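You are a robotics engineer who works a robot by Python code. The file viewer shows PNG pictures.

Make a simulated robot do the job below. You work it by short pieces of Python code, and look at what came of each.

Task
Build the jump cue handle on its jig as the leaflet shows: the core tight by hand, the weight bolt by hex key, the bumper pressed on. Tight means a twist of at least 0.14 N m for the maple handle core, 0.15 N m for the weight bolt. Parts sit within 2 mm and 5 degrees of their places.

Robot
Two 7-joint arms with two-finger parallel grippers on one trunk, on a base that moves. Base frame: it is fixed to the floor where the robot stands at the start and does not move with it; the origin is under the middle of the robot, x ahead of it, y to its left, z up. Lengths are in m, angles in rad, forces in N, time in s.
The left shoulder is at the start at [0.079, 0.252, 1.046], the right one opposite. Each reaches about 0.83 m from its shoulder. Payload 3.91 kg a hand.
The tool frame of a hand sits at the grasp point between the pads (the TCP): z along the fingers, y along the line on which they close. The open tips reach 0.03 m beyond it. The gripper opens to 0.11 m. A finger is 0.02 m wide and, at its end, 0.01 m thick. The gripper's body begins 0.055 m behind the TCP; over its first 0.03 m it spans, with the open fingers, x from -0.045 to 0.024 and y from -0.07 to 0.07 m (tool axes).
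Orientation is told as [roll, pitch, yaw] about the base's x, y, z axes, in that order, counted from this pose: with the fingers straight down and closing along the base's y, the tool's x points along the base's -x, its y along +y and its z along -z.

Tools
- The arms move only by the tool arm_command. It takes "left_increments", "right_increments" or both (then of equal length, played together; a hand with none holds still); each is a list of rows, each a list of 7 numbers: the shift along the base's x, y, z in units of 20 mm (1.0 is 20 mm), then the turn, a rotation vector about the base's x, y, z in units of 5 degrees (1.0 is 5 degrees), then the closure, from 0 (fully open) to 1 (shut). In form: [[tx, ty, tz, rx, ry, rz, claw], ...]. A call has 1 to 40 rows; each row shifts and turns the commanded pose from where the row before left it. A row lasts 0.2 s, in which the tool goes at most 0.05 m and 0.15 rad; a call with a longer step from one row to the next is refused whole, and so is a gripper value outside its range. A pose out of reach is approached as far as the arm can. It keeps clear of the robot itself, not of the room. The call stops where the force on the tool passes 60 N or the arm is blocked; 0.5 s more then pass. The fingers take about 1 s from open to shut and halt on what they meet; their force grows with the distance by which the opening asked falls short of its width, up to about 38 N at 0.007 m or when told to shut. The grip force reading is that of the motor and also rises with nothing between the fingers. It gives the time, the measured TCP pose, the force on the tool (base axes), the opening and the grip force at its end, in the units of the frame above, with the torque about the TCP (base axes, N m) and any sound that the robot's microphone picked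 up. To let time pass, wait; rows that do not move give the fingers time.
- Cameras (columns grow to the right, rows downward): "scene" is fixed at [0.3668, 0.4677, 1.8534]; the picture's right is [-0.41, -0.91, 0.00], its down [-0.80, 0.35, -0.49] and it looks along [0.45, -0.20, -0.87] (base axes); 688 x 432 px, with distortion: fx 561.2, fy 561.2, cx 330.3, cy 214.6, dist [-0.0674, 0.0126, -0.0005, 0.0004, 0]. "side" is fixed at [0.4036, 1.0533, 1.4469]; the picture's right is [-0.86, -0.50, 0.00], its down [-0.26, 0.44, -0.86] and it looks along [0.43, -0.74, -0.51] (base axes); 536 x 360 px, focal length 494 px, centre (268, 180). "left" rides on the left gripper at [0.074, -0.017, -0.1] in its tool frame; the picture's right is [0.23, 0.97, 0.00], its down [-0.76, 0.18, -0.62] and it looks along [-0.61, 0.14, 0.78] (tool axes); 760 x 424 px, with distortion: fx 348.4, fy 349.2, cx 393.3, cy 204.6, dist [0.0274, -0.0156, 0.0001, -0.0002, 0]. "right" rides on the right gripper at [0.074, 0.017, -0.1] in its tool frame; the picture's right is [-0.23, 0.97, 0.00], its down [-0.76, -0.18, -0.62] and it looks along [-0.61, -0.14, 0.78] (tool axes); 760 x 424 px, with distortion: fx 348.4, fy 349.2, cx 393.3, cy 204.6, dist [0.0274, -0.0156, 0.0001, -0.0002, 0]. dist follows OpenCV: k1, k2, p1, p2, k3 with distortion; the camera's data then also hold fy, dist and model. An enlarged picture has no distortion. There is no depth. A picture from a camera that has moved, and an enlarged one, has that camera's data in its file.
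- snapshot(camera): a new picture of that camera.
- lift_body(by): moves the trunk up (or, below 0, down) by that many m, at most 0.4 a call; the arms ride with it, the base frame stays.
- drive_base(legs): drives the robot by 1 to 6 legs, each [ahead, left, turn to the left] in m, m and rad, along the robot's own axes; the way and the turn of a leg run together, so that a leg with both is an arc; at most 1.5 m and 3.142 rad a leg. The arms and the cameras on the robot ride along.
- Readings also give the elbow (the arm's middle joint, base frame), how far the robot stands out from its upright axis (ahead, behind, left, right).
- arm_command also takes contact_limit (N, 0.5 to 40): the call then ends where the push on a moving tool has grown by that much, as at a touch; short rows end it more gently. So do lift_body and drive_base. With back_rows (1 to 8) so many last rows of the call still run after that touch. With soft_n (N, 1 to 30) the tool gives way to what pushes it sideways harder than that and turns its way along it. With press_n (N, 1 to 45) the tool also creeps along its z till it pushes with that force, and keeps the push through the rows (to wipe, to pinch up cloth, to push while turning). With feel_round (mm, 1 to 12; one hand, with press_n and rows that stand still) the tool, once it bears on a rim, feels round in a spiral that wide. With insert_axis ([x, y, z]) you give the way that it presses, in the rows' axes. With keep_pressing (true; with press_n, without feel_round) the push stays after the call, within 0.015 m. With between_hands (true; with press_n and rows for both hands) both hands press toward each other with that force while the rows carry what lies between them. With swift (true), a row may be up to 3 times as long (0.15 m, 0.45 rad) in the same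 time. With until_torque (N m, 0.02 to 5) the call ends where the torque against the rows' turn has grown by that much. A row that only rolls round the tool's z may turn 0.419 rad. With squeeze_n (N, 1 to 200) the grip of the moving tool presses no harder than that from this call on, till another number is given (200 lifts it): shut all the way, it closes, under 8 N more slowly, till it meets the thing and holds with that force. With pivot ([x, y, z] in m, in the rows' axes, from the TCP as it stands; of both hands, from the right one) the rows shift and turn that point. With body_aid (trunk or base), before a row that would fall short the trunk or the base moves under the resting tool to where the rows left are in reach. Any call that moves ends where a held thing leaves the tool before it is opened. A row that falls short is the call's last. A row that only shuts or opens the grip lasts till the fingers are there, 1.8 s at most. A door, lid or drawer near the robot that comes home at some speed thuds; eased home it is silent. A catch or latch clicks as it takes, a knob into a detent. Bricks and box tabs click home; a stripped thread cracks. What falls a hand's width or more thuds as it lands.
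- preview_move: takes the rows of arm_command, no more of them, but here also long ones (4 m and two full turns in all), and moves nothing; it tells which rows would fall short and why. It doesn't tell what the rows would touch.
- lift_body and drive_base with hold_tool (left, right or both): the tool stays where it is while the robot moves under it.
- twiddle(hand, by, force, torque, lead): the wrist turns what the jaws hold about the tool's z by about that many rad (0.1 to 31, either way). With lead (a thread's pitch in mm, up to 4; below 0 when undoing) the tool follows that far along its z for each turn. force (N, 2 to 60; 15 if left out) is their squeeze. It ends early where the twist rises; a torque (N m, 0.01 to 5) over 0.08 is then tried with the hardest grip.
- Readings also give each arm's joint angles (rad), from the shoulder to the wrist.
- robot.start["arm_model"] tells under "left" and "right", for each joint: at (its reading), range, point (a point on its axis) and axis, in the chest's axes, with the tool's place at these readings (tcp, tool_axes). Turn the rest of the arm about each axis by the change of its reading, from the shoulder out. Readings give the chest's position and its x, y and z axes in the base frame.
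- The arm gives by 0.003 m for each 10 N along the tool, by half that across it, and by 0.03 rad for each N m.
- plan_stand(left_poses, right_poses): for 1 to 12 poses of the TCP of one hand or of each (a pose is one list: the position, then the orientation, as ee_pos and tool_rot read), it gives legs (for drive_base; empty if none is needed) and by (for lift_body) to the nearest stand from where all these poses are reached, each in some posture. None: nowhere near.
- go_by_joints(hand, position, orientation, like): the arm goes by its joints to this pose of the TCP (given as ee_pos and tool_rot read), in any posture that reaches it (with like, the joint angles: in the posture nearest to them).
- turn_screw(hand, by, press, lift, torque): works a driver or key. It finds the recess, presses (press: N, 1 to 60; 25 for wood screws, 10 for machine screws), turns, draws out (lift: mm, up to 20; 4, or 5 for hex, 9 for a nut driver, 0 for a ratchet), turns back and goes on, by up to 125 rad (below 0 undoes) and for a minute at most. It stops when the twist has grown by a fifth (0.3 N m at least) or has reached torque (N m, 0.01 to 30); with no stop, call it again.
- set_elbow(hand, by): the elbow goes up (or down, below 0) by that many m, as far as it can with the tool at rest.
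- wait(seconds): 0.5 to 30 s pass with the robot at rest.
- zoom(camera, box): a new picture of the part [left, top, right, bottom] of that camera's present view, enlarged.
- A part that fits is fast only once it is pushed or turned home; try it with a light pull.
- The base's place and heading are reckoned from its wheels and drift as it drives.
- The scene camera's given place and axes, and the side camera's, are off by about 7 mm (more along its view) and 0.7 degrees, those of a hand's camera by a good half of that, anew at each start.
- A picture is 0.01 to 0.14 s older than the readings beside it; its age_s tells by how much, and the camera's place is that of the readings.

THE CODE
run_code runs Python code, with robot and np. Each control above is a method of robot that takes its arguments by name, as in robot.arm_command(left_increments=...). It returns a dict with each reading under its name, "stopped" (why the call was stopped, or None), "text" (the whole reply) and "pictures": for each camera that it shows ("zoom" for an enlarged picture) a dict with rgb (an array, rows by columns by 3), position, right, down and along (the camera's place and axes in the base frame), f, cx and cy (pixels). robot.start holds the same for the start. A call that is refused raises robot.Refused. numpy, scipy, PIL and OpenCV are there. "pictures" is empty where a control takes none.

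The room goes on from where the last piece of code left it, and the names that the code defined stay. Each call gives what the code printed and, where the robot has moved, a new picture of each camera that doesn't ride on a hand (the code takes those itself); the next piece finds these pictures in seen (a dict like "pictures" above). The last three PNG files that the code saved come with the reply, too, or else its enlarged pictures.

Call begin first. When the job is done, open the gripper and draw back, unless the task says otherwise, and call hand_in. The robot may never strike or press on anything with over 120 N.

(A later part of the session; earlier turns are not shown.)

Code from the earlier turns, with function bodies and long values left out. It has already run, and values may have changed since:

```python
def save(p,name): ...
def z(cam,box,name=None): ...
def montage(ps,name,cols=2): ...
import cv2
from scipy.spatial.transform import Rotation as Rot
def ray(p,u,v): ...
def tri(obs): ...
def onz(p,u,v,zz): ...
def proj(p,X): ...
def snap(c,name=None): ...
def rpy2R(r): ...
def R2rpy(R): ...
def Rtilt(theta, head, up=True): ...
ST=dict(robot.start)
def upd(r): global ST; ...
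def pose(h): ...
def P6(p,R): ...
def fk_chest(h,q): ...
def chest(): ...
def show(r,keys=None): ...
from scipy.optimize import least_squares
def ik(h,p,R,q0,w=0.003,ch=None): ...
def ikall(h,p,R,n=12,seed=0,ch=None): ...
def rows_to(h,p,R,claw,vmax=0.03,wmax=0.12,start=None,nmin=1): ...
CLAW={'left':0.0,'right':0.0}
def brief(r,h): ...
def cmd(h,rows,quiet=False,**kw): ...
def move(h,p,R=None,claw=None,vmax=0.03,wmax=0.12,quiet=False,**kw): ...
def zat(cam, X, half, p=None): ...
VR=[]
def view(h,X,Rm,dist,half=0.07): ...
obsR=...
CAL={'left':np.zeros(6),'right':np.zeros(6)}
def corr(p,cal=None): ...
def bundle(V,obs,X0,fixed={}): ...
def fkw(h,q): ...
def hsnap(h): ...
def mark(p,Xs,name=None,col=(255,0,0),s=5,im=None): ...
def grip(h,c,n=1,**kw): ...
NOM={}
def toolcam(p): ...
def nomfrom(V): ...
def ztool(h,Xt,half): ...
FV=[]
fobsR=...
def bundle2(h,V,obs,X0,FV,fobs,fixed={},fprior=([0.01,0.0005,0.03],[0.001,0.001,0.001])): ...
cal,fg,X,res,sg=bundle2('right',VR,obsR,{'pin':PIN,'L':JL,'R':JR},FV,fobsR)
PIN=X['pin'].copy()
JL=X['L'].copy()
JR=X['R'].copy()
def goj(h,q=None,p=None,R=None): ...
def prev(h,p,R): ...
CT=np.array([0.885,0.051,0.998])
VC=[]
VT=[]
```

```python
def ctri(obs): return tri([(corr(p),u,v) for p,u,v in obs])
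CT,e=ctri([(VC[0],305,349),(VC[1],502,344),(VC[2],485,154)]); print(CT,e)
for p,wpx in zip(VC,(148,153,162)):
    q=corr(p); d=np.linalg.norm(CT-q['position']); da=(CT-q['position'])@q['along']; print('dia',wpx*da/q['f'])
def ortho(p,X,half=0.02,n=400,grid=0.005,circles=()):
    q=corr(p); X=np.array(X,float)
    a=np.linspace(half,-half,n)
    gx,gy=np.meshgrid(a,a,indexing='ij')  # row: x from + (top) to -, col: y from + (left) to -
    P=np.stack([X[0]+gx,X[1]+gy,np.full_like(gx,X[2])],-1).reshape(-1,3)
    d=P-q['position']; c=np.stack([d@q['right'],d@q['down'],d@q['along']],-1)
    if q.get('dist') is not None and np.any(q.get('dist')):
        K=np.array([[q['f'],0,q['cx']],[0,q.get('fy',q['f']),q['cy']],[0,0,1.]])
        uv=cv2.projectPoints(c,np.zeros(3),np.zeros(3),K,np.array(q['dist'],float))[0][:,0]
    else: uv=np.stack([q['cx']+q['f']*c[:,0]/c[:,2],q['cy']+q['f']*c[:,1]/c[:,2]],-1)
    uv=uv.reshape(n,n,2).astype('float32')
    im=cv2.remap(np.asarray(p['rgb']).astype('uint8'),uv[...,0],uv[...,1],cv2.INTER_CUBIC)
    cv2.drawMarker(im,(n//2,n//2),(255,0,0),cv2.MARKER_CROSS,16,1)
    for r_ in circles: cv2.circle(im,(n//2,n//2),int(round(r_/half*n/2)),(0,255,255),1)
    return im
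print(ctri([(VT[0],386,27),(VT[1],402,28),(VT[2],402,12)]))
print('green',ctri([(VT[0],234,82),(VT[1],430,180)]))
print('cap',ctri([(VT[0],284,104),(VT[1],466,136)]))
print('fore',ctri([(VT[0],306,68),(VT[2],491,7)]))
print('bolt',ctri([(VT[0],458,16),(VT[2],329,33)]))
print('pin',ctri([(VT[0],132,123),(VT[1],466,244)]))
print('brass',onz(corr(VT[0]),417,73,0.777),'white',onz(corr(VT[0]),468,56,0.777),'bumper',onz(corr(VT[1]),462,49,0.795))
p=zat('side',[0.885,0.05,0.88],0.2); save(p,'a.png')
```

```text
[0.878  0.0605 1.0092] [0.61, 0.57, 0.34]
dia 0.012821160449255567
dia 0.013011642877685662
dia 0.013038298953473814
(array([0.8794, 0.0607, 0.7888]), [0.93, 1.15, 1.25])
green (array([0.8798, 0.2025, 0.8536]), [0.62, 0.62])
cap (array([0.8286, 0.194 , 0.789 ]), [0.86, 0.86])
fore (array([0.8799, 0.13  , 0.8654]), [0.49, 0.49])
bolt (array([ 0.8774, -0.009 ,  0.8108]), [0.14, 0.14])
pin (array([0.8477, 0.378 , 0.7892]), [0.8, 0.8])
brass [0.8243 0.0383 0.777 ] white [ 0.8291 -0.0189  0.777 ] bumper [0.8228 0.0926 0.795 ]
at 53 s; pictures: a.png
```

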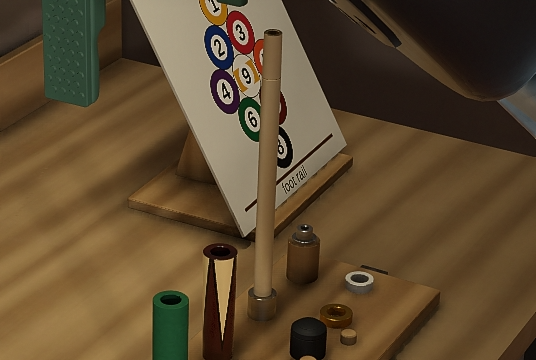

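```python
JIG=PIN-[0,0,0.017]
for nm,p,R in [('tilt45 -60',JIG-Rtilt(45,-60)[:,2]*0.12,Rtilt(45,-60)),('key top',[0.895,0.54,0.80],Rtilt(0,0,False)),('obs hi',[0.80,0.52,1.05],Rtilt(100,-70)),('jig top',[0.85,0.38,1.12],Rtilt(0,0,False))]:
    print(nm,p)
    for o in ikall('left',p,R,14)[:6]: print('  ',*o)
print(ST['left_joint angles'])
print(prev('left',JIG+[0,0,0.12],Rtilt(0,0,False)))
```

```text
tilt45 -60 [0.8066 0.454  0.8602]
   0.57 [ 0.89  0.66 -0.78  1.94 -2.16  1.02 -0.21] [0.52 0.79 0.95]
   0.57 [ 1.75  0.82 -1.89  1.94 -2.18  0.43  0.37] [0.61 0.82 1.12]
   0.57 [ 0.97  0.71 -0.89  1.94 -2.14  0.95 -0.16] [0.53 0.8  0.96]
   0.57 [ 0.78  0.54 -0.6   1.94 -2.21  1.15 -0.32] [0.51 0.76 0.92]
   0.4 [ 0.59  0.07 -0.15  1.94 -2.46  1.55 -0.7 ] [0.47 0.62 0.86]
   0.16 [ 0.58 -0.25  0.1   1.94 -2.69  1.73 -0.99] [0.46 0.52 0.87]
key top [0.895, 0.54, 0.8]
   0.57 [ 1.49  0.46 -1.34  1.22 -1.97  1.44 -2.4 ] [0.65 0.72 1.04]
   0.49 [ 1.4   0.44 -1.19  1.22 -2.08  1.51 -2.44] [0.64 0.72 1.02]
   0.45 [ 1.91  0.4  -2.11  1.22 -1.41  1.02 -2.35] [0.69 0.71 1.15]
   0.39 [ 1.29  0.38 -0.95  1.22  0.88 -1.62  0.63] [0.63 0.7  0.99]
   0.26 [ 1.16  0.26 -0.66  1.22  0.62 -1.75  0.49] [0.62 0.67 0.96]
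   0.24 [ 1.14  0.23 -0.6   1.22 -2.58  1.77 -2.68] [0.61 0.66 0.95]
obs hi [0.8, 0.52, 1.05]
   0.56 [ 0.64  0.74 -0.3   1.95 -0.85  0.72 -1.29] [0.46 0.82 0.94]
   0.56 [ 1.17  1.12 -1.11  1.95  0.19  0.54 -2.15] [0.5  0.89 1.07]
   0.56 [ 1.18  1.13 -1.13  1.95  0.21  0.54 -2.17] [0.5  0.89 1.07]
   0.56 [ 0.82  0.98 -0.64  1.95 -0.35  0.56 -1.69] [0.48 0.87 1.01]
   0.56 [ 0.66  0.79 -0.36  1.95 -0.76  0.68 -1.36] [0.47 0.83 0.95]
   0.56 [ 0.58  0.28  0.08  1.95 -1.32  1.16 -1.01] [0.46 0.7  0.87]
jig top [0.85, 0.38, 1.12]
   0.52 [ 2.44  0.18 -1.89  1.32 -1.06  1.48 -2.1 ] [0.67 0.63 1.32]
   0.09 [ 2.01  0.18 -1.23  1.32 -1.61  1.92 -1.99] [0.7  0.63 1.21]
   0.0 [ 1.94  0.15 -1.11  1.32  1.43 -2.01  1.14] [0.71 0.62 1.18]
   0.0 [ 1.94  0.15 -1.11  1.32 -1.71  2.01 -2.  ] [0.71 0.62 1.18]
   0.0 [ 1.94  0.15 -1.11  1.32 -1.71  2.01 -2.  ] [0.71 0.62 1.18]
[0.028, 2.365, 0.731, 1.923, -0.813, 1.503, -2.379]
left hand would fall short: row 6, 7, 8, 9 (row 6: joint 2 at its end (1 is at the shoulder); short by 0.028 m and 0.0 rad; another posture of the arm reaches the last pose; with body_aid the robot looks for a place from which the rows are in reach)
at 53 s; pictures: scene, side
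```

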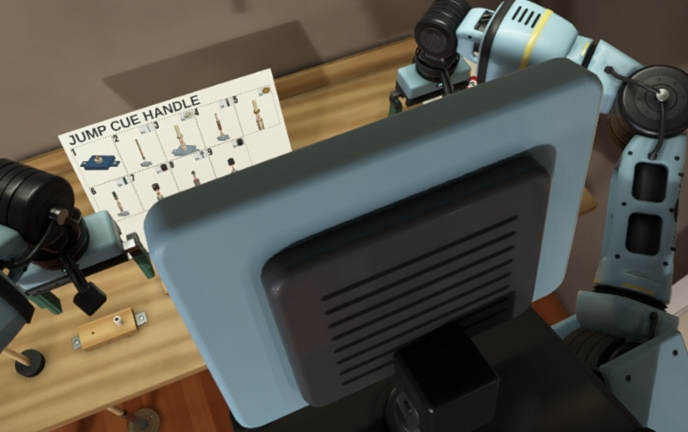

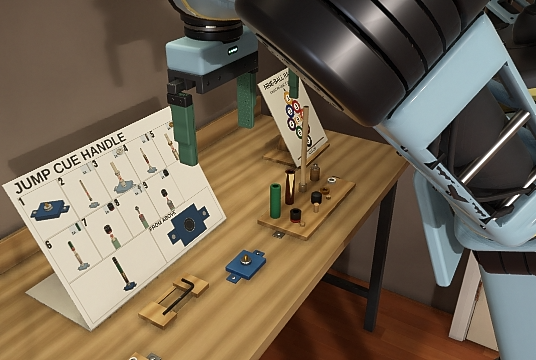

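```python
pl=hsnap('left'); 
q0=np.array(ST['left_joint angles'])
q1,e,el=ik('left',[0.76,0.60,1.14],Rtilt(0,0,False),[2.3,0.7,-1.9,1.8,-1.2,1.4,-2.2]); print(q1,e,el)
for s in np.linspace(0,1,7):
    p,R,pts=fkw('left',q0+(q1-q0)*s); print(p,R[:,2],pts[3],pts[5])
print(onz(pl,533,122,0.775), [onz(pl,574,182,zz) for zz in (0.9,0.95,1.0,1.05)])
```

```text
[ 2.5497  0.891  -1.846   1.9232 -1.1651  1.6289 -2.1499] 1.4027732813631618e-05 [0.5696 0.8411 1.3003]
[0.7206 0.6226 1.2159] [ 0.0019 -0.0004 -1.    ] [0.4823 0.8192 1.4056] [0.7203 0.6227 1.4059]
[0.6951 0.7443 1.2254] [ 0.116  -0.1203 -0.986 ] [0.3903 0.8795 1.3608] [0.6731 0.7671 1.4128]
[0.6769 0.7967 1.1831] [ 0.1679 -0.3133 -0.9347] [0.3546 0.9189 1.2768] [0.6451 0.8563 1.3607]
[0.6949 0.7734 1.1332] [ 0.1292 -0.4815 -0.8669] [0.3857 0.9333 1.2001] [0.6704 0.8649 1.2979]
[0.7279 0.7017 1.1123] [ 0.0172 -0.5152 -0.857 ] [0.4607 0.9224 1.1727] [0.7247 0.7995 1.2751]
[0.749  0.629  1.1182] [-0.0589 -0.3487 -0.9355] [0.5361 0.8898 1.2109] [0.7603 0.6952 1.2959]
[0.76 0.6  1.14] [-0. -0. -1.] [0.5696 0.8411 1.3003] [0.7601 0.6    1.33  ]
[0.8423 0.891  0.775 ] [array([0.8691, 0.927 , 0.9   ]), array([0.8423, 0.8884, 0.95  ]), array([0.8155, 0.8497, 1.    ]), array([0.7888, 0.8111, 1.05  ])]
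at 53 s; pictures: none, as the robot has not moved
```

```python
goj('left',q1)
VL=[]
for Rm,d in [(Rtilt(0,0,False),0.12),(Rtilt(0,-90,False),0.10),(Rtilt(0,0),0.11),(Rtilt(30,-45),0.10),(Rtilt(55,-70),0.11)]:
    VL.append(view('left',JIG,Rm,d,0.085))
montage(VL[:4],'a.png')
FL=[]
for c_ in (0.55,0.9):
    grip('left',c_,2,quiet=True); q_=ztool('left',[0,0,0.025],0.045); q_['w']=ST['left_width']; FL.append(q_)
for sy in(-1,1):
    grip('left',0.0,1,quiet=True); q_=ztool('left',[0,sy*0.055,0.025],0.03); q_['w']=ST['left_width']; FL.append(q_)
montage(FL+[VL[4]],'b.png'); print([f['w'] for f in FL])
```

```text
left t 58.7 stop None pos [0.7596 0.5999 1.1404] rpy [-0.001  0.001  0.003] F [0.5, 0.5, -1.2] T [0.01, 0.0, 0.01] w 0.11 ff 0.0
[2.239, 0.906, -1.595, 1.92, -1.293, 1.723, -2.108] [0.5805, 0.8453, 1.2762]
[ 0.0018 -0.0019 -0.001 ] [1.847, 0.197, -1.768, 1.326, -1.602, 1.34, -2.0] [0.6998, 0.6365, 1.1555]
[0.0014 0.0025 0.0084] [1.84, 0.204, -1.806, 1.328, -1.6, 1.297, -3.007] [0.6943, 0.641, 1.1581]
[ 0.0014  0.0025 -0.0016] [1.84, 0.204, -1.806, 1.328, -1.599, 1.297, -3.007] [0.6943, 0.641, 1.1581]
[ 0.0366 -0.0329  0.0218] [1.84, 0.204, -1.806, 1.328, -1.599, 1.297, -3.007] [0.6943, 0.641, 1.1581]
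[-0.0002 -0.0024 -0.0005] [1.511, 0.819, -1.765, 1.696, -1.087, 0.262, -0.981] [0.5916, 0.8249, 1.0867]
[0.0493, 0.0111, 0.1097, 0.1097]
at 75 s; pictures: scene, side, a.png, b.png
```

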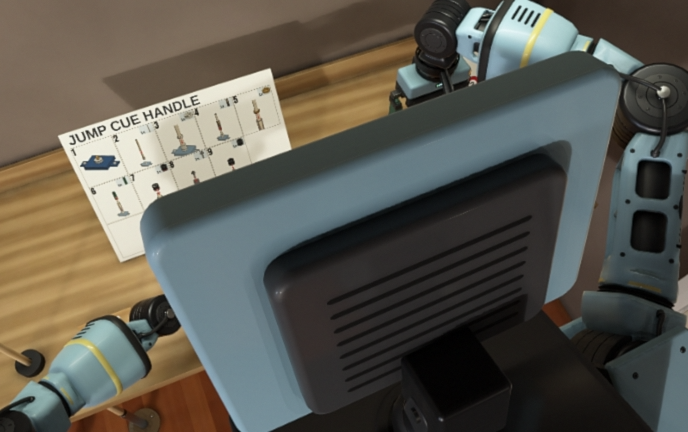

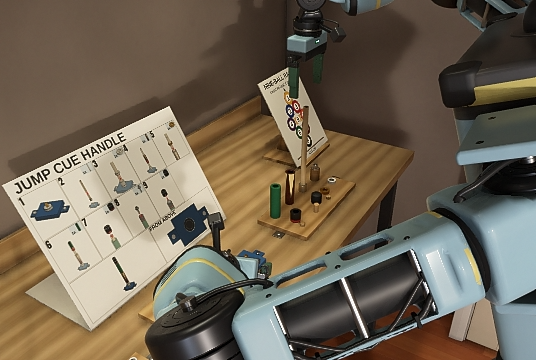

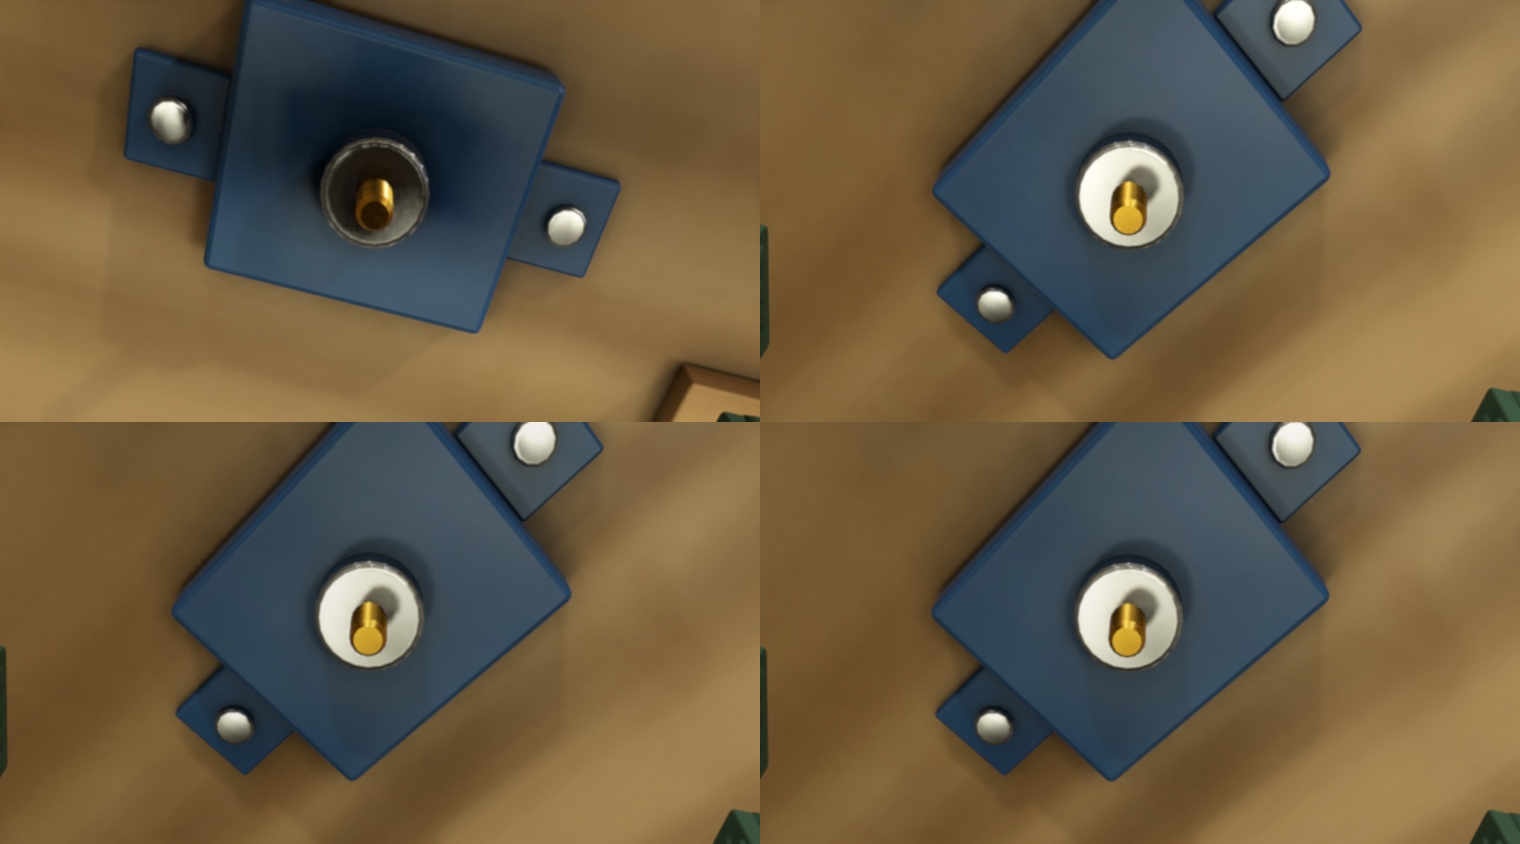

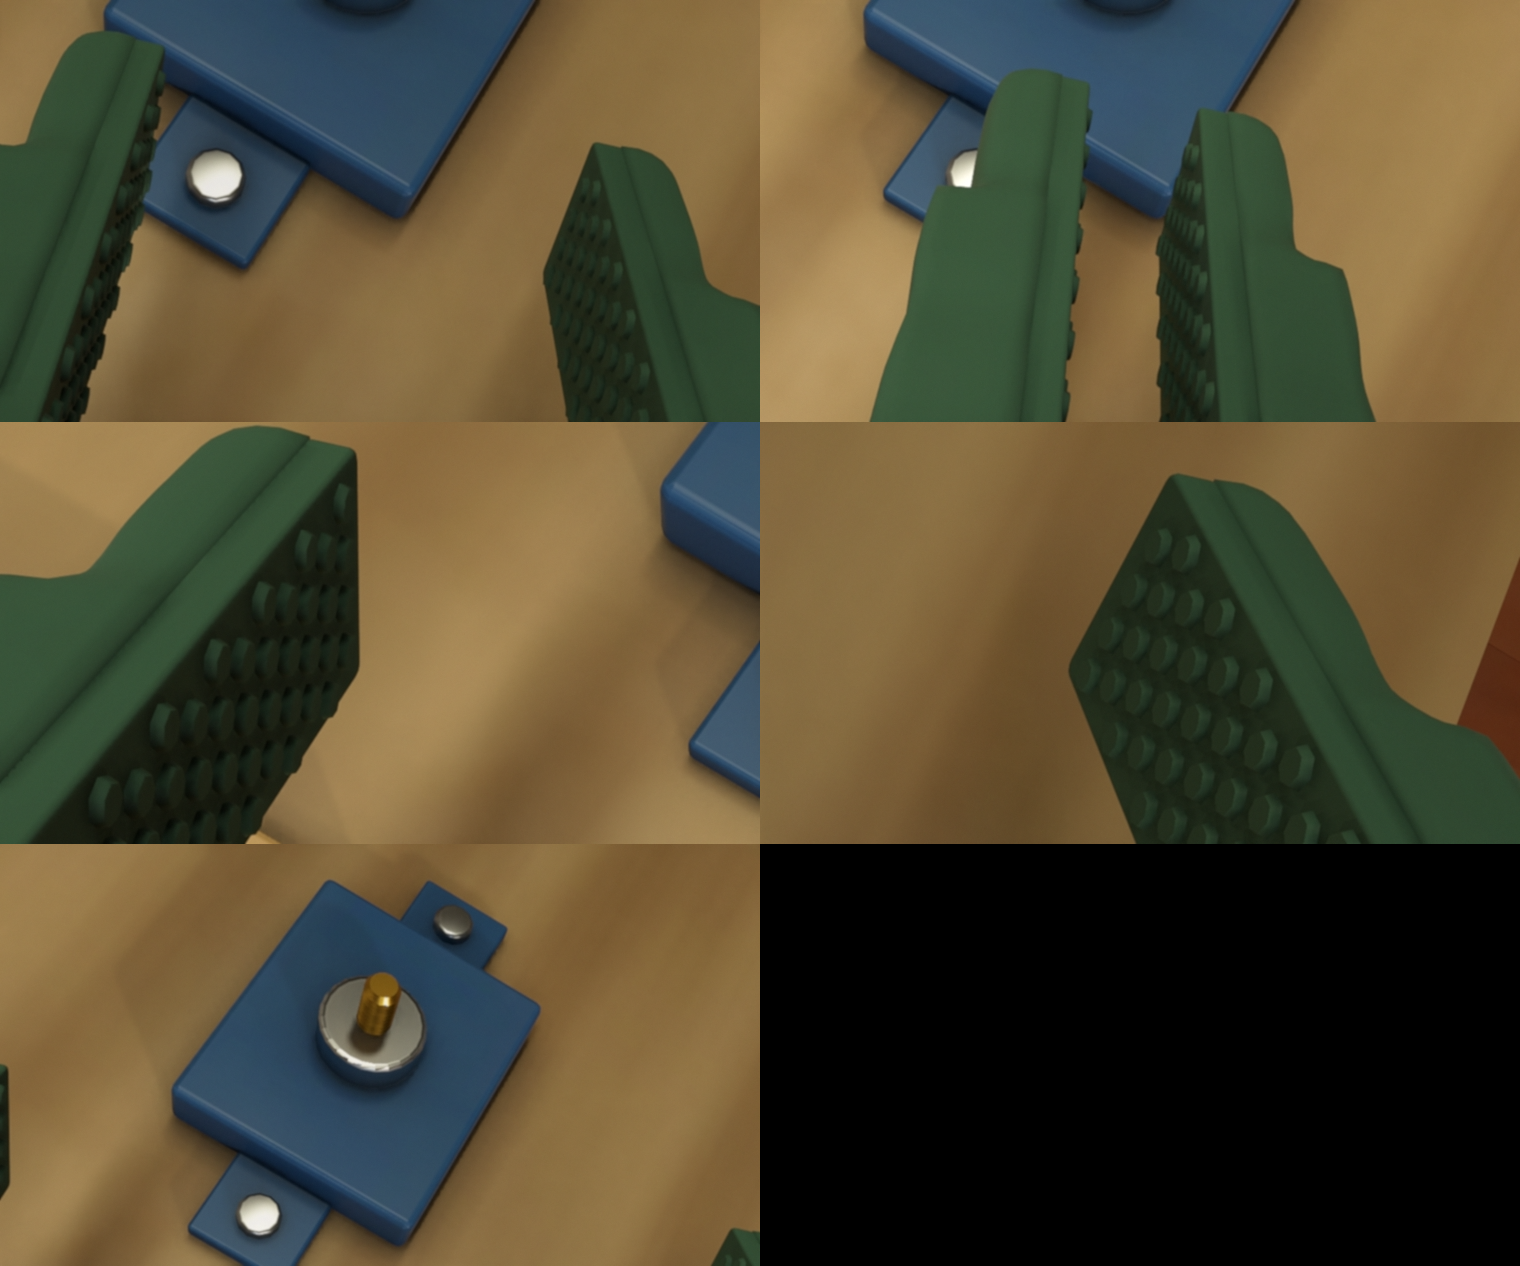

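```python
def cmd(h,rows,quiet=False,**kw):
    r=upd(robot.arm_command(**{h+'_increments':rows},**kw)); CLAW[h]=rows[-1][6]
    if not quiet or r['stopped'] or 'out of reach' in r['text']: brief(r,h)
    return r
posR,RcR=NOM['right']
print(nomfrom(VL+FL))
Mx=np.diag([1,-1,1.]); RcL=Mx@RcR@np.diag([-1,1,1.]); NOM['left']=(Mx@posR,RcL); print(NOM['left'])
obsL=[(0,'pin',374,215),(0,'R',170,121),(0,'L',567,227),(1,'pin',367,220),(1,'R',235,305),(1,'L',534,21),(4,'pin',382,141),(4,'R',453,76),(4,'L',258,370)]
fobsL=[(0,1,-1,165,46),(0,1,1,595,141),(0,-1,1,542,274),(1,1,-1,330,84),(1,1,1,438,108),(2,1,-1,357,28),(2,-1,-1,360,247),(3,1,1,412,50),(3,-1,1,308,248)]
FL[0]['w']=0.0495;FL[1]['w']=0.011;FL[2]['w']=FL[3]['w']=0.11
X0={'pin':PIN,'L':JL,'R':JR}
for fx in (X0,{}):
    cal,fg_,X,res,sg=bundle2('left',VL,obsL,X0,FL,fobsL,fixed=fx,fprior=(fg,[0.0002,0.0002,0.0002]))
    print(cal,fg_,X,sg*1000); print(res.round(1).T)
CAL['left']=cal.copy()
print(ST['text'])
```

```text
(array([ 0.0742, -0.0173, -0.101 ]), array([[ 0.2269, -0.7616, -0.607 ],
       [ 0.9739,  0.1774,  0.1415],
       [-0.0001, -0.6232,  0.782 ]]))
(array([ 0.0734, -0.0171, -0.0998]), array([[ 0.227 , -0.7617, -0.6069],
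       [ 0.9739,  0.1774,  0.1416],
       [-0.0001, -0.6232,  0.782 ]]))
[-0.0001  0.0019 -0.0012 -0.0009 -0.0138 -0.0079] [0.0097 0.0008 0.0297] {} [0.4444 0.42   0.4202 2.2156 2.449  1.8786 0.0789 0.1064 0.1949]
[[-0.4 -0.1 -1.2  1.2  1.3  0.2  0.8 -0.   1.   0.3 -0.8  0.2  1.3 -0.2 -0.9 -0.9  0.5 -0.3]
 [ 0.9  0.1  0.1  0.3 -0.8  0.8  0.2  0.7  0.   0.2  0.4 -0.7 -0.3 -0.6 -0.2  0.8  0.4 -0.7]]
[-0.0002  0.0017 -0.0015 -0.0017 -0.0124 -0.0084] [0.0097 0.0008 0.0297] {'pin': array([0.8488, 0.3805, 0.7922]), 'L': array([0.8494, 0.4279, 0.7669]), 'R': array([0.8479, 0.3338, 0.7672])} [0.4775 0.5285 0.4573 2.9269 2.747  2.0838 0.0791 0.1097 0.1978 0.4691 0.5049 1.114  0.4887 0.3958 1.3694 0.5028 0.7565 1.3141]
[[-0.6 -0.4 -0.4  0.7  0.6  0.5  1.   0.6  0.9  0.3 -0.7  0.3  1.2 -0.  -0.8 -0.9  0.2 -0.5]
 [ 0.5  0.2  0.5  0.1 -0.2  0.2  0.6  0.2  0.7  0.2  0.4 -0.7 -0.3 -0.6 -0.2  0.8  0.3 -0.8]]
t: 75.2
left_ee_pos: [0.8179, 0.4627, 0.8377]
left_tool_rot: [0.0, 0.969, 1.918]
left_force: [0.5, -0.4, 0.2]
left_mean force: [-0.41, 0.05, 0.06]
left_ft_torque: [-0.01, 0.01, -0.02]
left_width: 0.1097
left_finger_force: 0.0
left_joint angles: [1.52, 0.819, -1.777, 1.702, -1.096, 0.248, -0.965]
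left_elbow: [0.5944, 0.8232, 1.0882]
right_ee_pos: [0.8843, 0.0514, 1.0771]
right_tool_rot: [-0.002, 0.002, -0.003]
right_force: [0.5, 0.2, -0.2]
right_mean force: [0.36, -0.25, -0.15]
right_ft_torque: [0.0, 0.01, 0.03]
right_width: 0.1099
right_finger_force: 0.1
right_joint angles: [2.377, 0.709, -2.066, 1.424, 1.932, -1.442, 0.613]
right_elbow: [0.6172, -0.098, 1.2954]
left joints allow a turn about the tool's z of: [2.094, -5.934]
trunk travel left (down, up): [-0.45, 0.064]
robot x, y, heading: [0.3221, 0.3468, 0.005]
stands out: [0.615, 0.28, 0.548, 0.527]
chest position: [0.3492, 0.3477, 1.2003]
chest axes: [[0.9365, 0.0014, -0.3508], [-0.0015, 1.0, 0.0], [0.3508, 0.0005, 0.9365]]
at 75 s; pictures: none, as the robot has not moved
```

```python
move('left',[0.785,0.49,0.85],Rtilt(65,-60))
def settle(h,p,R=None,tol=0.0007,n=2):
    if R is None: R=pose(h)[1]
    for i in range(n):
        p0,Ra=pose(h)
        if np.linalg.norm(p0-p)<tol and np.linalg.norm(Rot.from_matrix(R@Ra.T).as_rotvec())<0.004: break
        move(h,p,R,quiet=True)
    print('settled',h,(pose(h)[0]-p)*1000,np.degrees(Rot.from_matrix(pose(h)[1]@R.T).as_rotvec()))
RD=Rtilt(0,0,False)
move('right',[CT[0],CT[1],1.06],RD,claw=0.6)
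move('right',[CT[0],CT[1],1.002],RD,vmax=0.01,contact_limit=5)
settle('right',np.array([CT[0],CT[1],1.002]),RD)
a=ztool('right',[0,0,0.005],0.04); b=zat('side',CT,0.06)
pp,R=pose('right')
montage([mark(a,[pp+R@[0,0,zz] for zz in(-0.007,0,0.03)]),b['rgb']],'a.png')
```

```text
left t 76.4 stop None pos [0.7846 0.4906 0.8488] rpy [-0.015  1.131  2.077] F [0.4, -0.3, 0.4] T [0.0, 0.01, 0.01] w 0.1097 ff 0.0
   >> left joints allow a turn about the tool's z of: [2.618, -6.283]
right t 77.3 stop None pos [0.878  0.0634 1.0592] rpy [ 0.003 -0.005  0.003] F [-0.7, 1.1, 0.4] T [0.02, -0.02, -0.01] w 0.0436 ff 0.0
   >> right joints allow a turn about the tool's z of: [2.443, -3.665]
right t 79.9 stop None pos [0.8773 0.0572 1.0032] rpy [-0.006  0.002  0.002] F [0.3, 0.3, 0.7] T [-0.01, 0.0, -0.03] w 0.0436 ff 0.1
   >> right joints allow a turn about the tool's z of: [2.443, -3.665]
settled right [ 0.1406 -0.9274 -1.    ] [-0.1716  0.573  -0.0564]
at 81 s; pictures: scene, side, a.png
```

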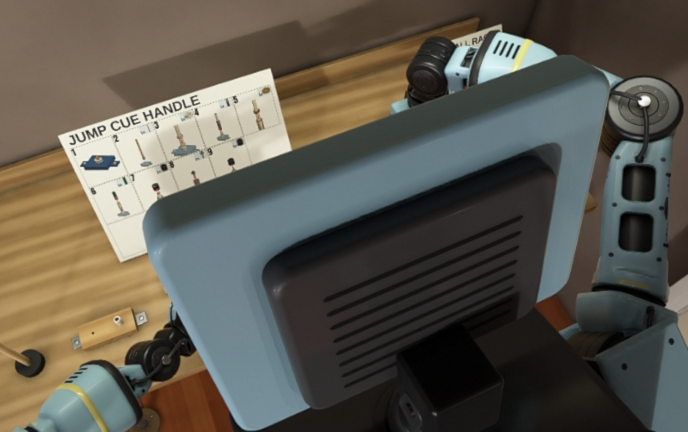

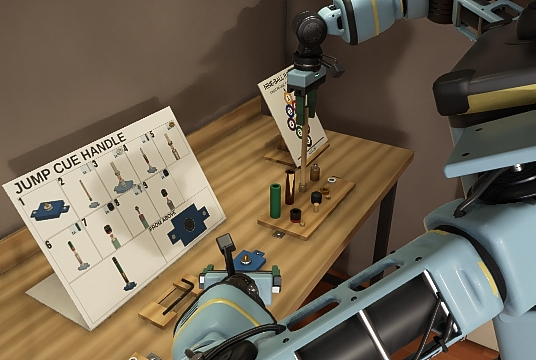

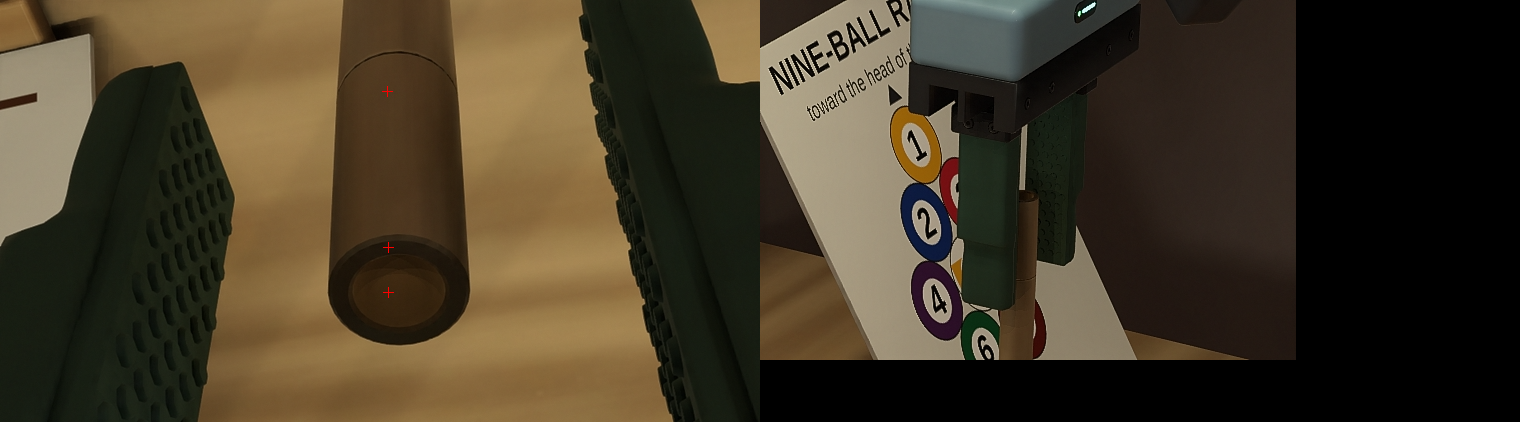

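```python
def st(h): 
    p,R=pose(h); print(ST['t'],(p*1000).round(1),ST[h+'_tool_rot'],ST[h+'_joint angles'],ST['chest position'])
st('right'); upd(robot.wait(seconds=1.0)); st('right')
def step(h,d,n=1,claw=None,rv=(0,0,0),quiet=True,**kw):
    if claw is None: claw=CLAW[h]
    return cmd(h,[[float(x) for x in list(np.array(d)/n/0.02)+list(np.degrees(rv)/n/5)+[claw]]]*n,quiet=quiet,**kw)
for d in ([0,0,0],[0,0.001,0],[0,0.001,0],[0,-0.001,0],[0,0,0.02],[0,0,-0.02]):
    step('right',d,2); print(d); st('right'); upd(robot.wait(seconds=0.7)); st('right')
```

```text
80.9 [ 878.1   59.6 1001. ] [-0.003, 0.01, -0.001] [2.295, 0.724, -2.089, 1.499, 1.862, -1.325, 0.67] [0.353, 0.3476, 1.1926]
81.9 [ 878.3   59.8 1000.9] [-0.003, 0.01, 0.0] [2.295, 0.723, -2.089, 1.497, 1.862, -1.325, 0.67] [0.3531, 0.3477, 1.1926]
[0, 0, 0]
82.3 [ 878.4   59.8 1001. ] [-0.003, 0.01, 0.0] [2.295, 0.723, -2.089, 1.497, 1.862, -1.325, 0.67] [0.3531, 0.3477, 1.1926]
83.0 [ 878.4   59.8 1001. ] [-0.003, 0.01, 0.0] [2.295, 0.723, -2.089, 1.497, 1.862, -1.325, 0.67] [0.3531, 0.3477, 1.1926]
[0, 0.001, 0]
83.6 [ 878.3   61.8 1002.1] [-0.003, 0.01, 0.0] [2.295, 0.723, -2.087, 1.501, 1.862, -1.325, 0.674] [0.3531, 0.3477, 1.1926]
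84.3 [ 878.4   61.9 1002.2] [-0.003, 0.01, 0.0] [2.295, 0.721, -2.087, 1.501, 1.862, -1.325, 0.674] [0.3531, 0.3477, 1.1926]
[0, 0.001, 0]
85.0 [ 878.    62.3 1002.2] [-0.003, 0.01, 0.0] [2.295, 0.717, -2.086, 1.497, 1.862, -1.325, 0.675] [0.3531, 0.3477, 1.1926]
85.7 [ 878.    62.3 1002.2] [-0.003, 0.01, 0.0] [2.293, 0.717, -2.086, 1.497, 1.862, -1.325, 0.675] [0.3531, 0.3477, 1.1926]
[0, -0.001, 0]
86.4 [ 879.    62.1 1001.3] [-0.003, 0.01, 0.0] [2.292, 0.719, -2.086, 1.494, 1.861, -1.325, 0.67] [0.3531, 0.3477, 1.1926]
87.1 [ 879.    62.1 1001.3] [-0.003, 0.01, 0.0] [2.292, 0.719, -2.086, 1.496, 1.861, -1.325, 0.67] [0.3531, 0.3477, 1.1926]
[0, 0, 0.02]
87.9 [ 878.6   60.3 1022. ] [-0.003, 0.01, 0.0] [2.318, 0.723, -2.066, 1.487, 1.874, -1.367, 0.665] [0.3531, 0.3477, 1.1926]
88.6 [ 878.5   60.5 1021.8] [-0.003, 0.01, 0.0] [2.318, 0.721, -2.066, 1.487, 1.874, -1.367, 0.665] [0.3531, 0.3477, 1.1926]
[0, 0, -0.02]
89.5 [ 879.3   61.7 1003.3] [-0.003, 0.01, 0.0] [2.297, 0.717, -2.094, 1.496, 1.866, -1.319, 0.67] [0.3532, 0.3496, 1.1918]
90.2 [ 879.2   62.  1003.1] [-0.003, 0.01, 0.0] [2.297, 0.717, -2.094, 1.496, 1.866, -1.319, 0.67] [0.3532, 0.3497, 1.1918]
at 90 s; pictures: scene, side
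```

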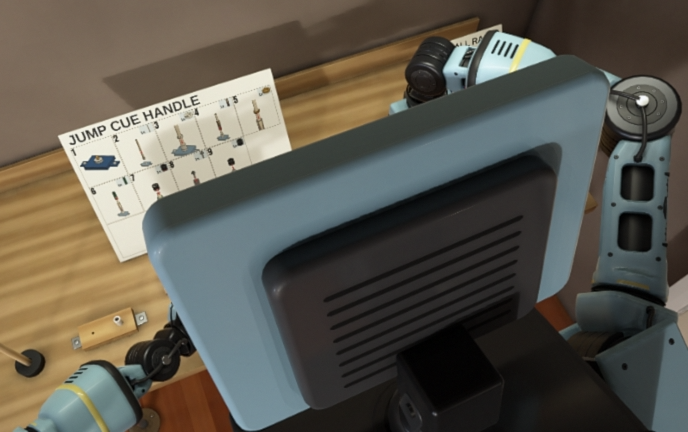

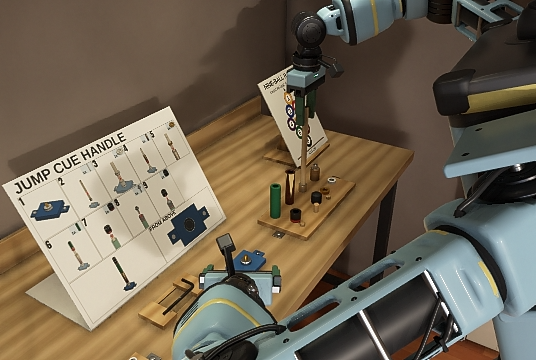

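```python
BEL={h:pose(h) for h in('left','right')}
def resync(h): BEL[h]=pose(h)
def cmd(h,rows,quiet=False,**kw):
    p,R=BEL[h]
    r=upd(robot.arm_command(**{h+'_increments':rows},**kw)); CLAW[h]=rows[-1][6]
    bad=r['stopped'] or 'out of reach' in r['text']
    for w in rows:
        p=p+np.array(w[:3])*0.02; R=Rot.from_rotvec(np.radians(5*np.array(w[3:6]))).as_matrix()@R
    pm,Rm=pose(h)
    if bad or any(k in kw for k in('press_n','soft_n','pivot')) or np.linalg.norm(pm-p)>0.006: BEL[h]=(pm,Rm)
    else:
        g=0.3 if np.abs(np.array(rows)[:,:6]).max()>0 else 0.0
        BEL[h]=(p+g*(pm-p),Rot.from_rotvec(g*Rot.from_matrix(Rm@R.T).as_rotvec()).as_matrix()@R)
    if not quiet or bad: brief(r,h)
    return r
def move(h,p,R=None,claw=None,vmax=0.03,wmax=0.12,quiet=False,nmin=1,**kw):
    if R is None: R=BEL[h][1]
    if claw is None: claw=CLAW[h]
    rows=rows_to(h,p,R,claw,vmax,wmax,start=BEL[h],nmin=nmin)
    for i in range(0,len(rows),40):
        r=cmd(h,rows[i:i+40],quiet=quiet,**kw)
        if r['stopped']: break
    return r
def brief(r,h):
    p,R=pose(h)
    print(h,'t',r['t'],'stop',r['stopped'],'pos',(p*1000).round(1),'rpy',np.array(r[h+'_tool_rot']),'F',r.get(h+'_mean force',r[h+'_force']),'T',r[h+'_ft_torque'],'w',r[h+'_width'],'ff',r[h+'_finger_force'])
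    for l in r['text'].split('\n'):
        if not l.startswith(('t:','left_','right_','trunk','robot x','stands out','chest','left joints','right joints')): print('   >>',l)
def tmark(p,Xs,col=(255,0,0),im=None): return mark(toolcam(p),Xs,col=col,im=im)
def tplane(p,u,v,n,d):
    o,dd=ray(toolcam(p),u,v); n=np.array(n,float); return o+dd*(d-o@n)/(dd@n)
print(tplane(a,399,291,[0,0,1],-0.008),tplane(a,399,291,[1,0,0],0.0))
move('right',[CT[0],CT[1],1.002],RD,nmin=2)
a=ztool('right',[0,0,0.005],0.04); a2=ztool('right',[0,0,0.2],0.05); b=zat('side',CT,0.06)
montage([tmark(a,[[0,0,zz] for zz in(-0.007,0,0.03)]),tmark(a2,[[0,0,zz] for zz in(0.1,0.15,0.213,0.23)]),b['rgb']],'a.png')
```

```text
[ 0.0014  0.0005 -0.008 ] [ 0.      0.0002 -0.0062]
right t 90.6 stop None pos [ 878.8   61.5 1001.4] rpy [ 0.003 -0.006  0.002] F [0.1, 0.7, -1.0] T [-0.02, -0.01, 0.03] w 0.0436 ff 0.0
at 91 s; pictures: scene, side, a.png
```

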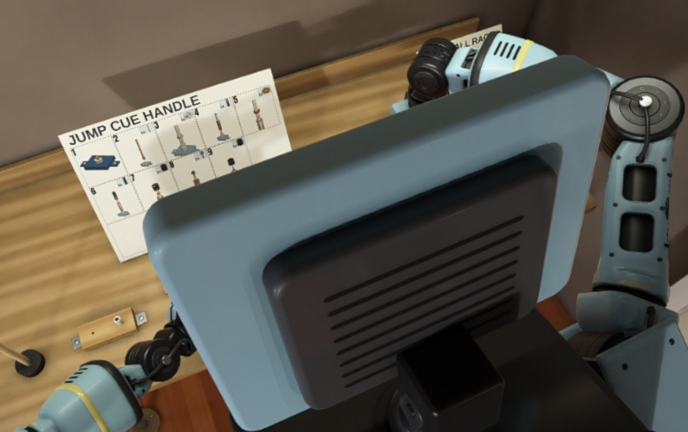

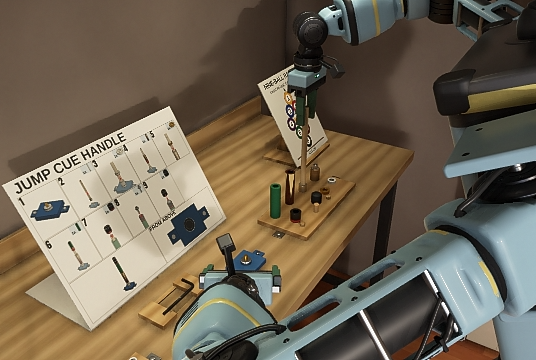

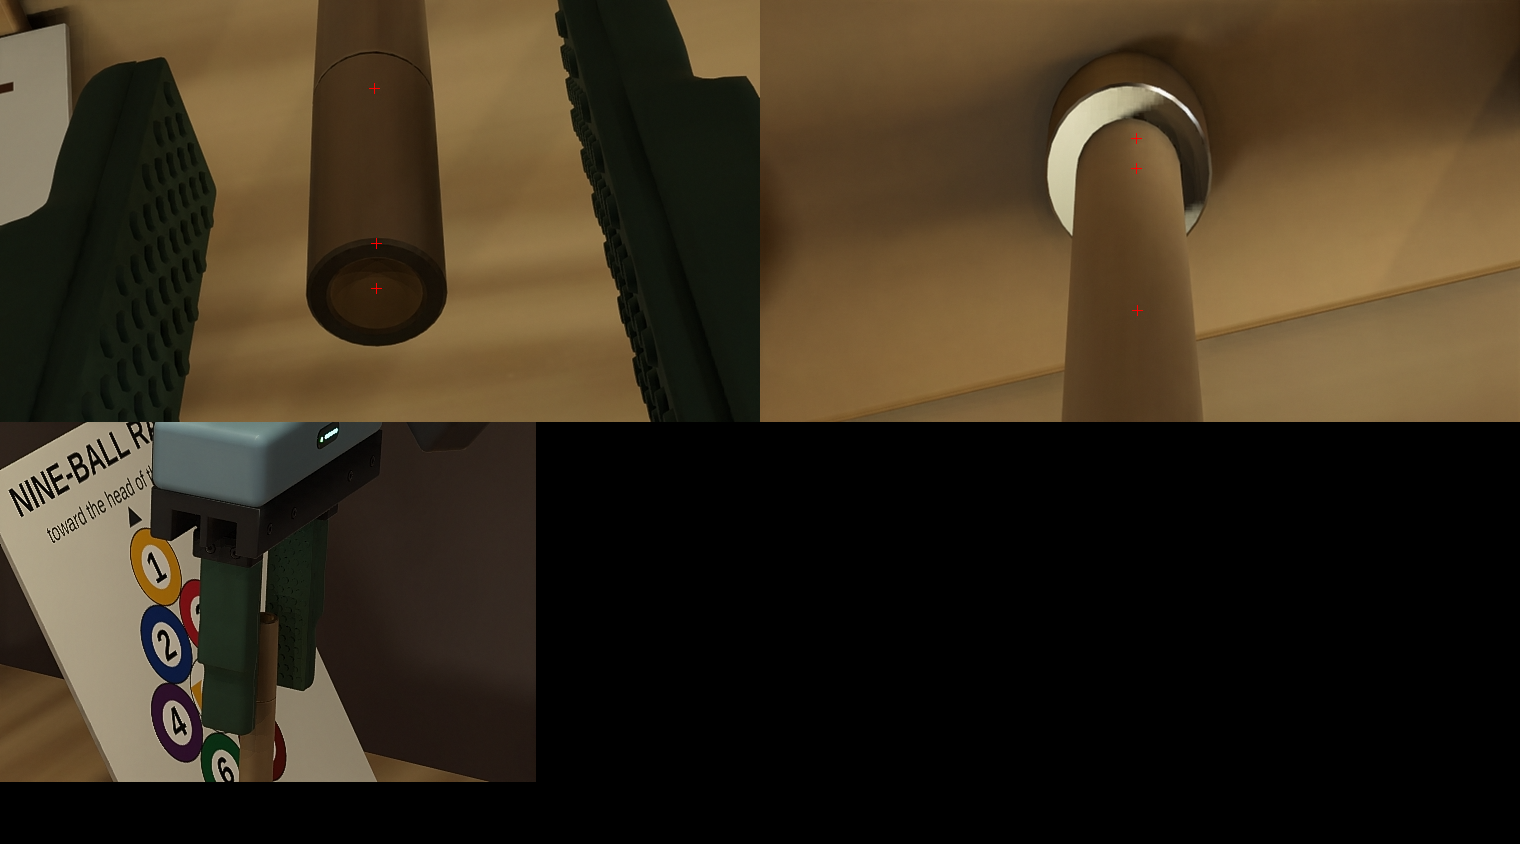

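```python
Xt=tplane(a,377,294,[0,0,1],-0.0075); q_=toolcam(a); print(Xt,140*((Xt-q_['position'])@q_['along'])/q_['f'])
grip('right',0.8,1,quiet=True)
grip('right',1.0,2,squeeze_n=30)
r=step('right',[0,0,0.03],6,quiet=False,contact_limit=10)
b=zat('side',[0.879,0.06,0.80],0.06); a2=ztool('right',[0,0,0.2],0.05); a=ztool('right',[0,0,0.005],0.04)
montage([tmark(a,[[0,0,zz] for zz in(-0.007,0,0.03)]),tmark(a2,[[0,0,zz] for zz in(0.1,0.15,0.213,0.23)]),b['rgb']],'a.png')
```

```text
[-0.0003  0.     -0.0075] 0.013053965931711752
right t 92.4 stop None pos [ 878.9   61.4 1000.9] rpy [ 0.001 -0.006  0.002] F [-0.35, 0.1, -0.17] T [-0.07, 0.03, -0.03] w 0.0138 ff 28.5
right t 94.1 stop None pos [ 878.5   59.7 1030.8] rpy [ 0.003 -0.004  0.002] F [0.3, -1.3, -0.8] T [-0.01, -0.01, 0.01] w 0.0138 ff 28.3
at 94 s; pictures: scene, side, a.png
```

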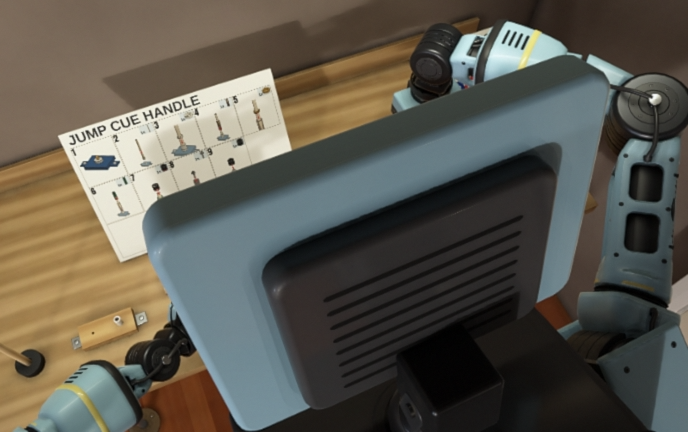

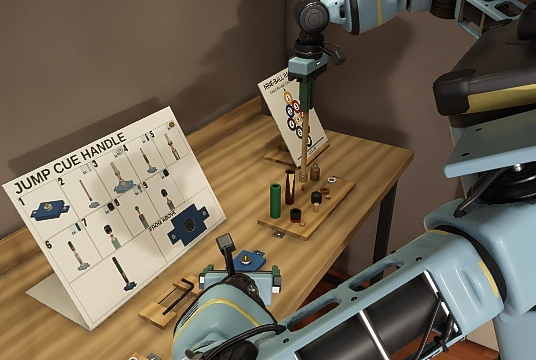

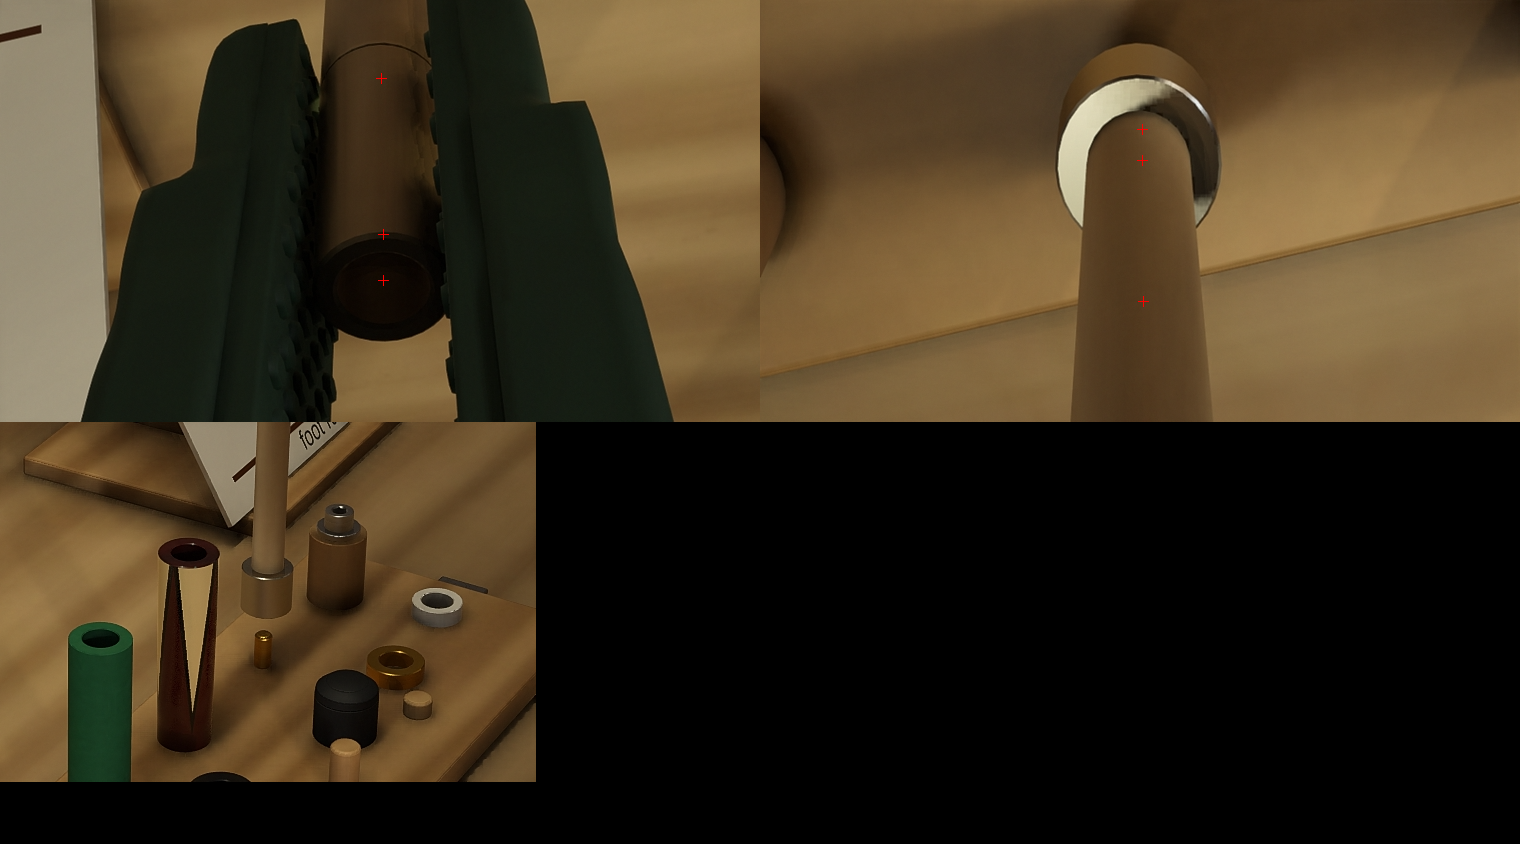

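```python
move('right',[0.878,0.06,1.13],RD,vmax=0.02)
print(prev('right',[PIN[0],PIN[1],1.13],RD))
r=move('right',[PIN[0],PIN[1],1.13],RD,vmax=0.025)
if 'out of reach' not in r['text']:
    move('right',[PIN[0],PIN[1],1.04],RD,vmax=0.015)
    upd(robot.wait(seconds=0.5)); st('right')
    a=zat('right',PIN,0.05); b=zat('left',PIN+[0,0,0.008],0.05); c_=zat('side',PIN+[0,0,0.01],0.06)
    montage([mark(a,[PIN]),mark(b,[PIN]),c_['rgb']],'a.png')
```

```text
right t 95.6 stop None pos [ 876.4   59.7 1129.8] rpy [ 0.003 -0.006  0.002] F [0.4, -0.1, -0.9] T [0.0, -0.02, -0.03] w 0.0138 ff 28.3
every row is in reach
right t 96.6 stop stopped in row 4 (right hand): the held thing left the tool; the commanded pose is now the measured one pos [ 872.7  102.9 1130.1] rpy [ 0.001 -0.006  0.   ] F [-0.6, -0.6, -0.7] T [0.01, 0.0, 0.02] w 0.0 ff 9.1
   >> heard: thud
   >> stopped in row 4 (right hand): the held thing left the tool; the commanded pose is now the measured one
right t 101.2 stop None pos [ 848.3  383.3 1039.5] rpy [0.003 0.005 0.   ] F [0.3, 0.5, 0.0] T [0.0, 0.0, -0.02] w 0.0 ff 9.6
101.7 [ 848.3  383.5 1039.1] [0.003, 0.005, 0.002] [2.267, 0.007, -1.934, 1.22, 2.011, -1.361, 1.107] [0.3514, 0.348, 1.1925]
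at 102 s; pictures: scene, side, a.png
```

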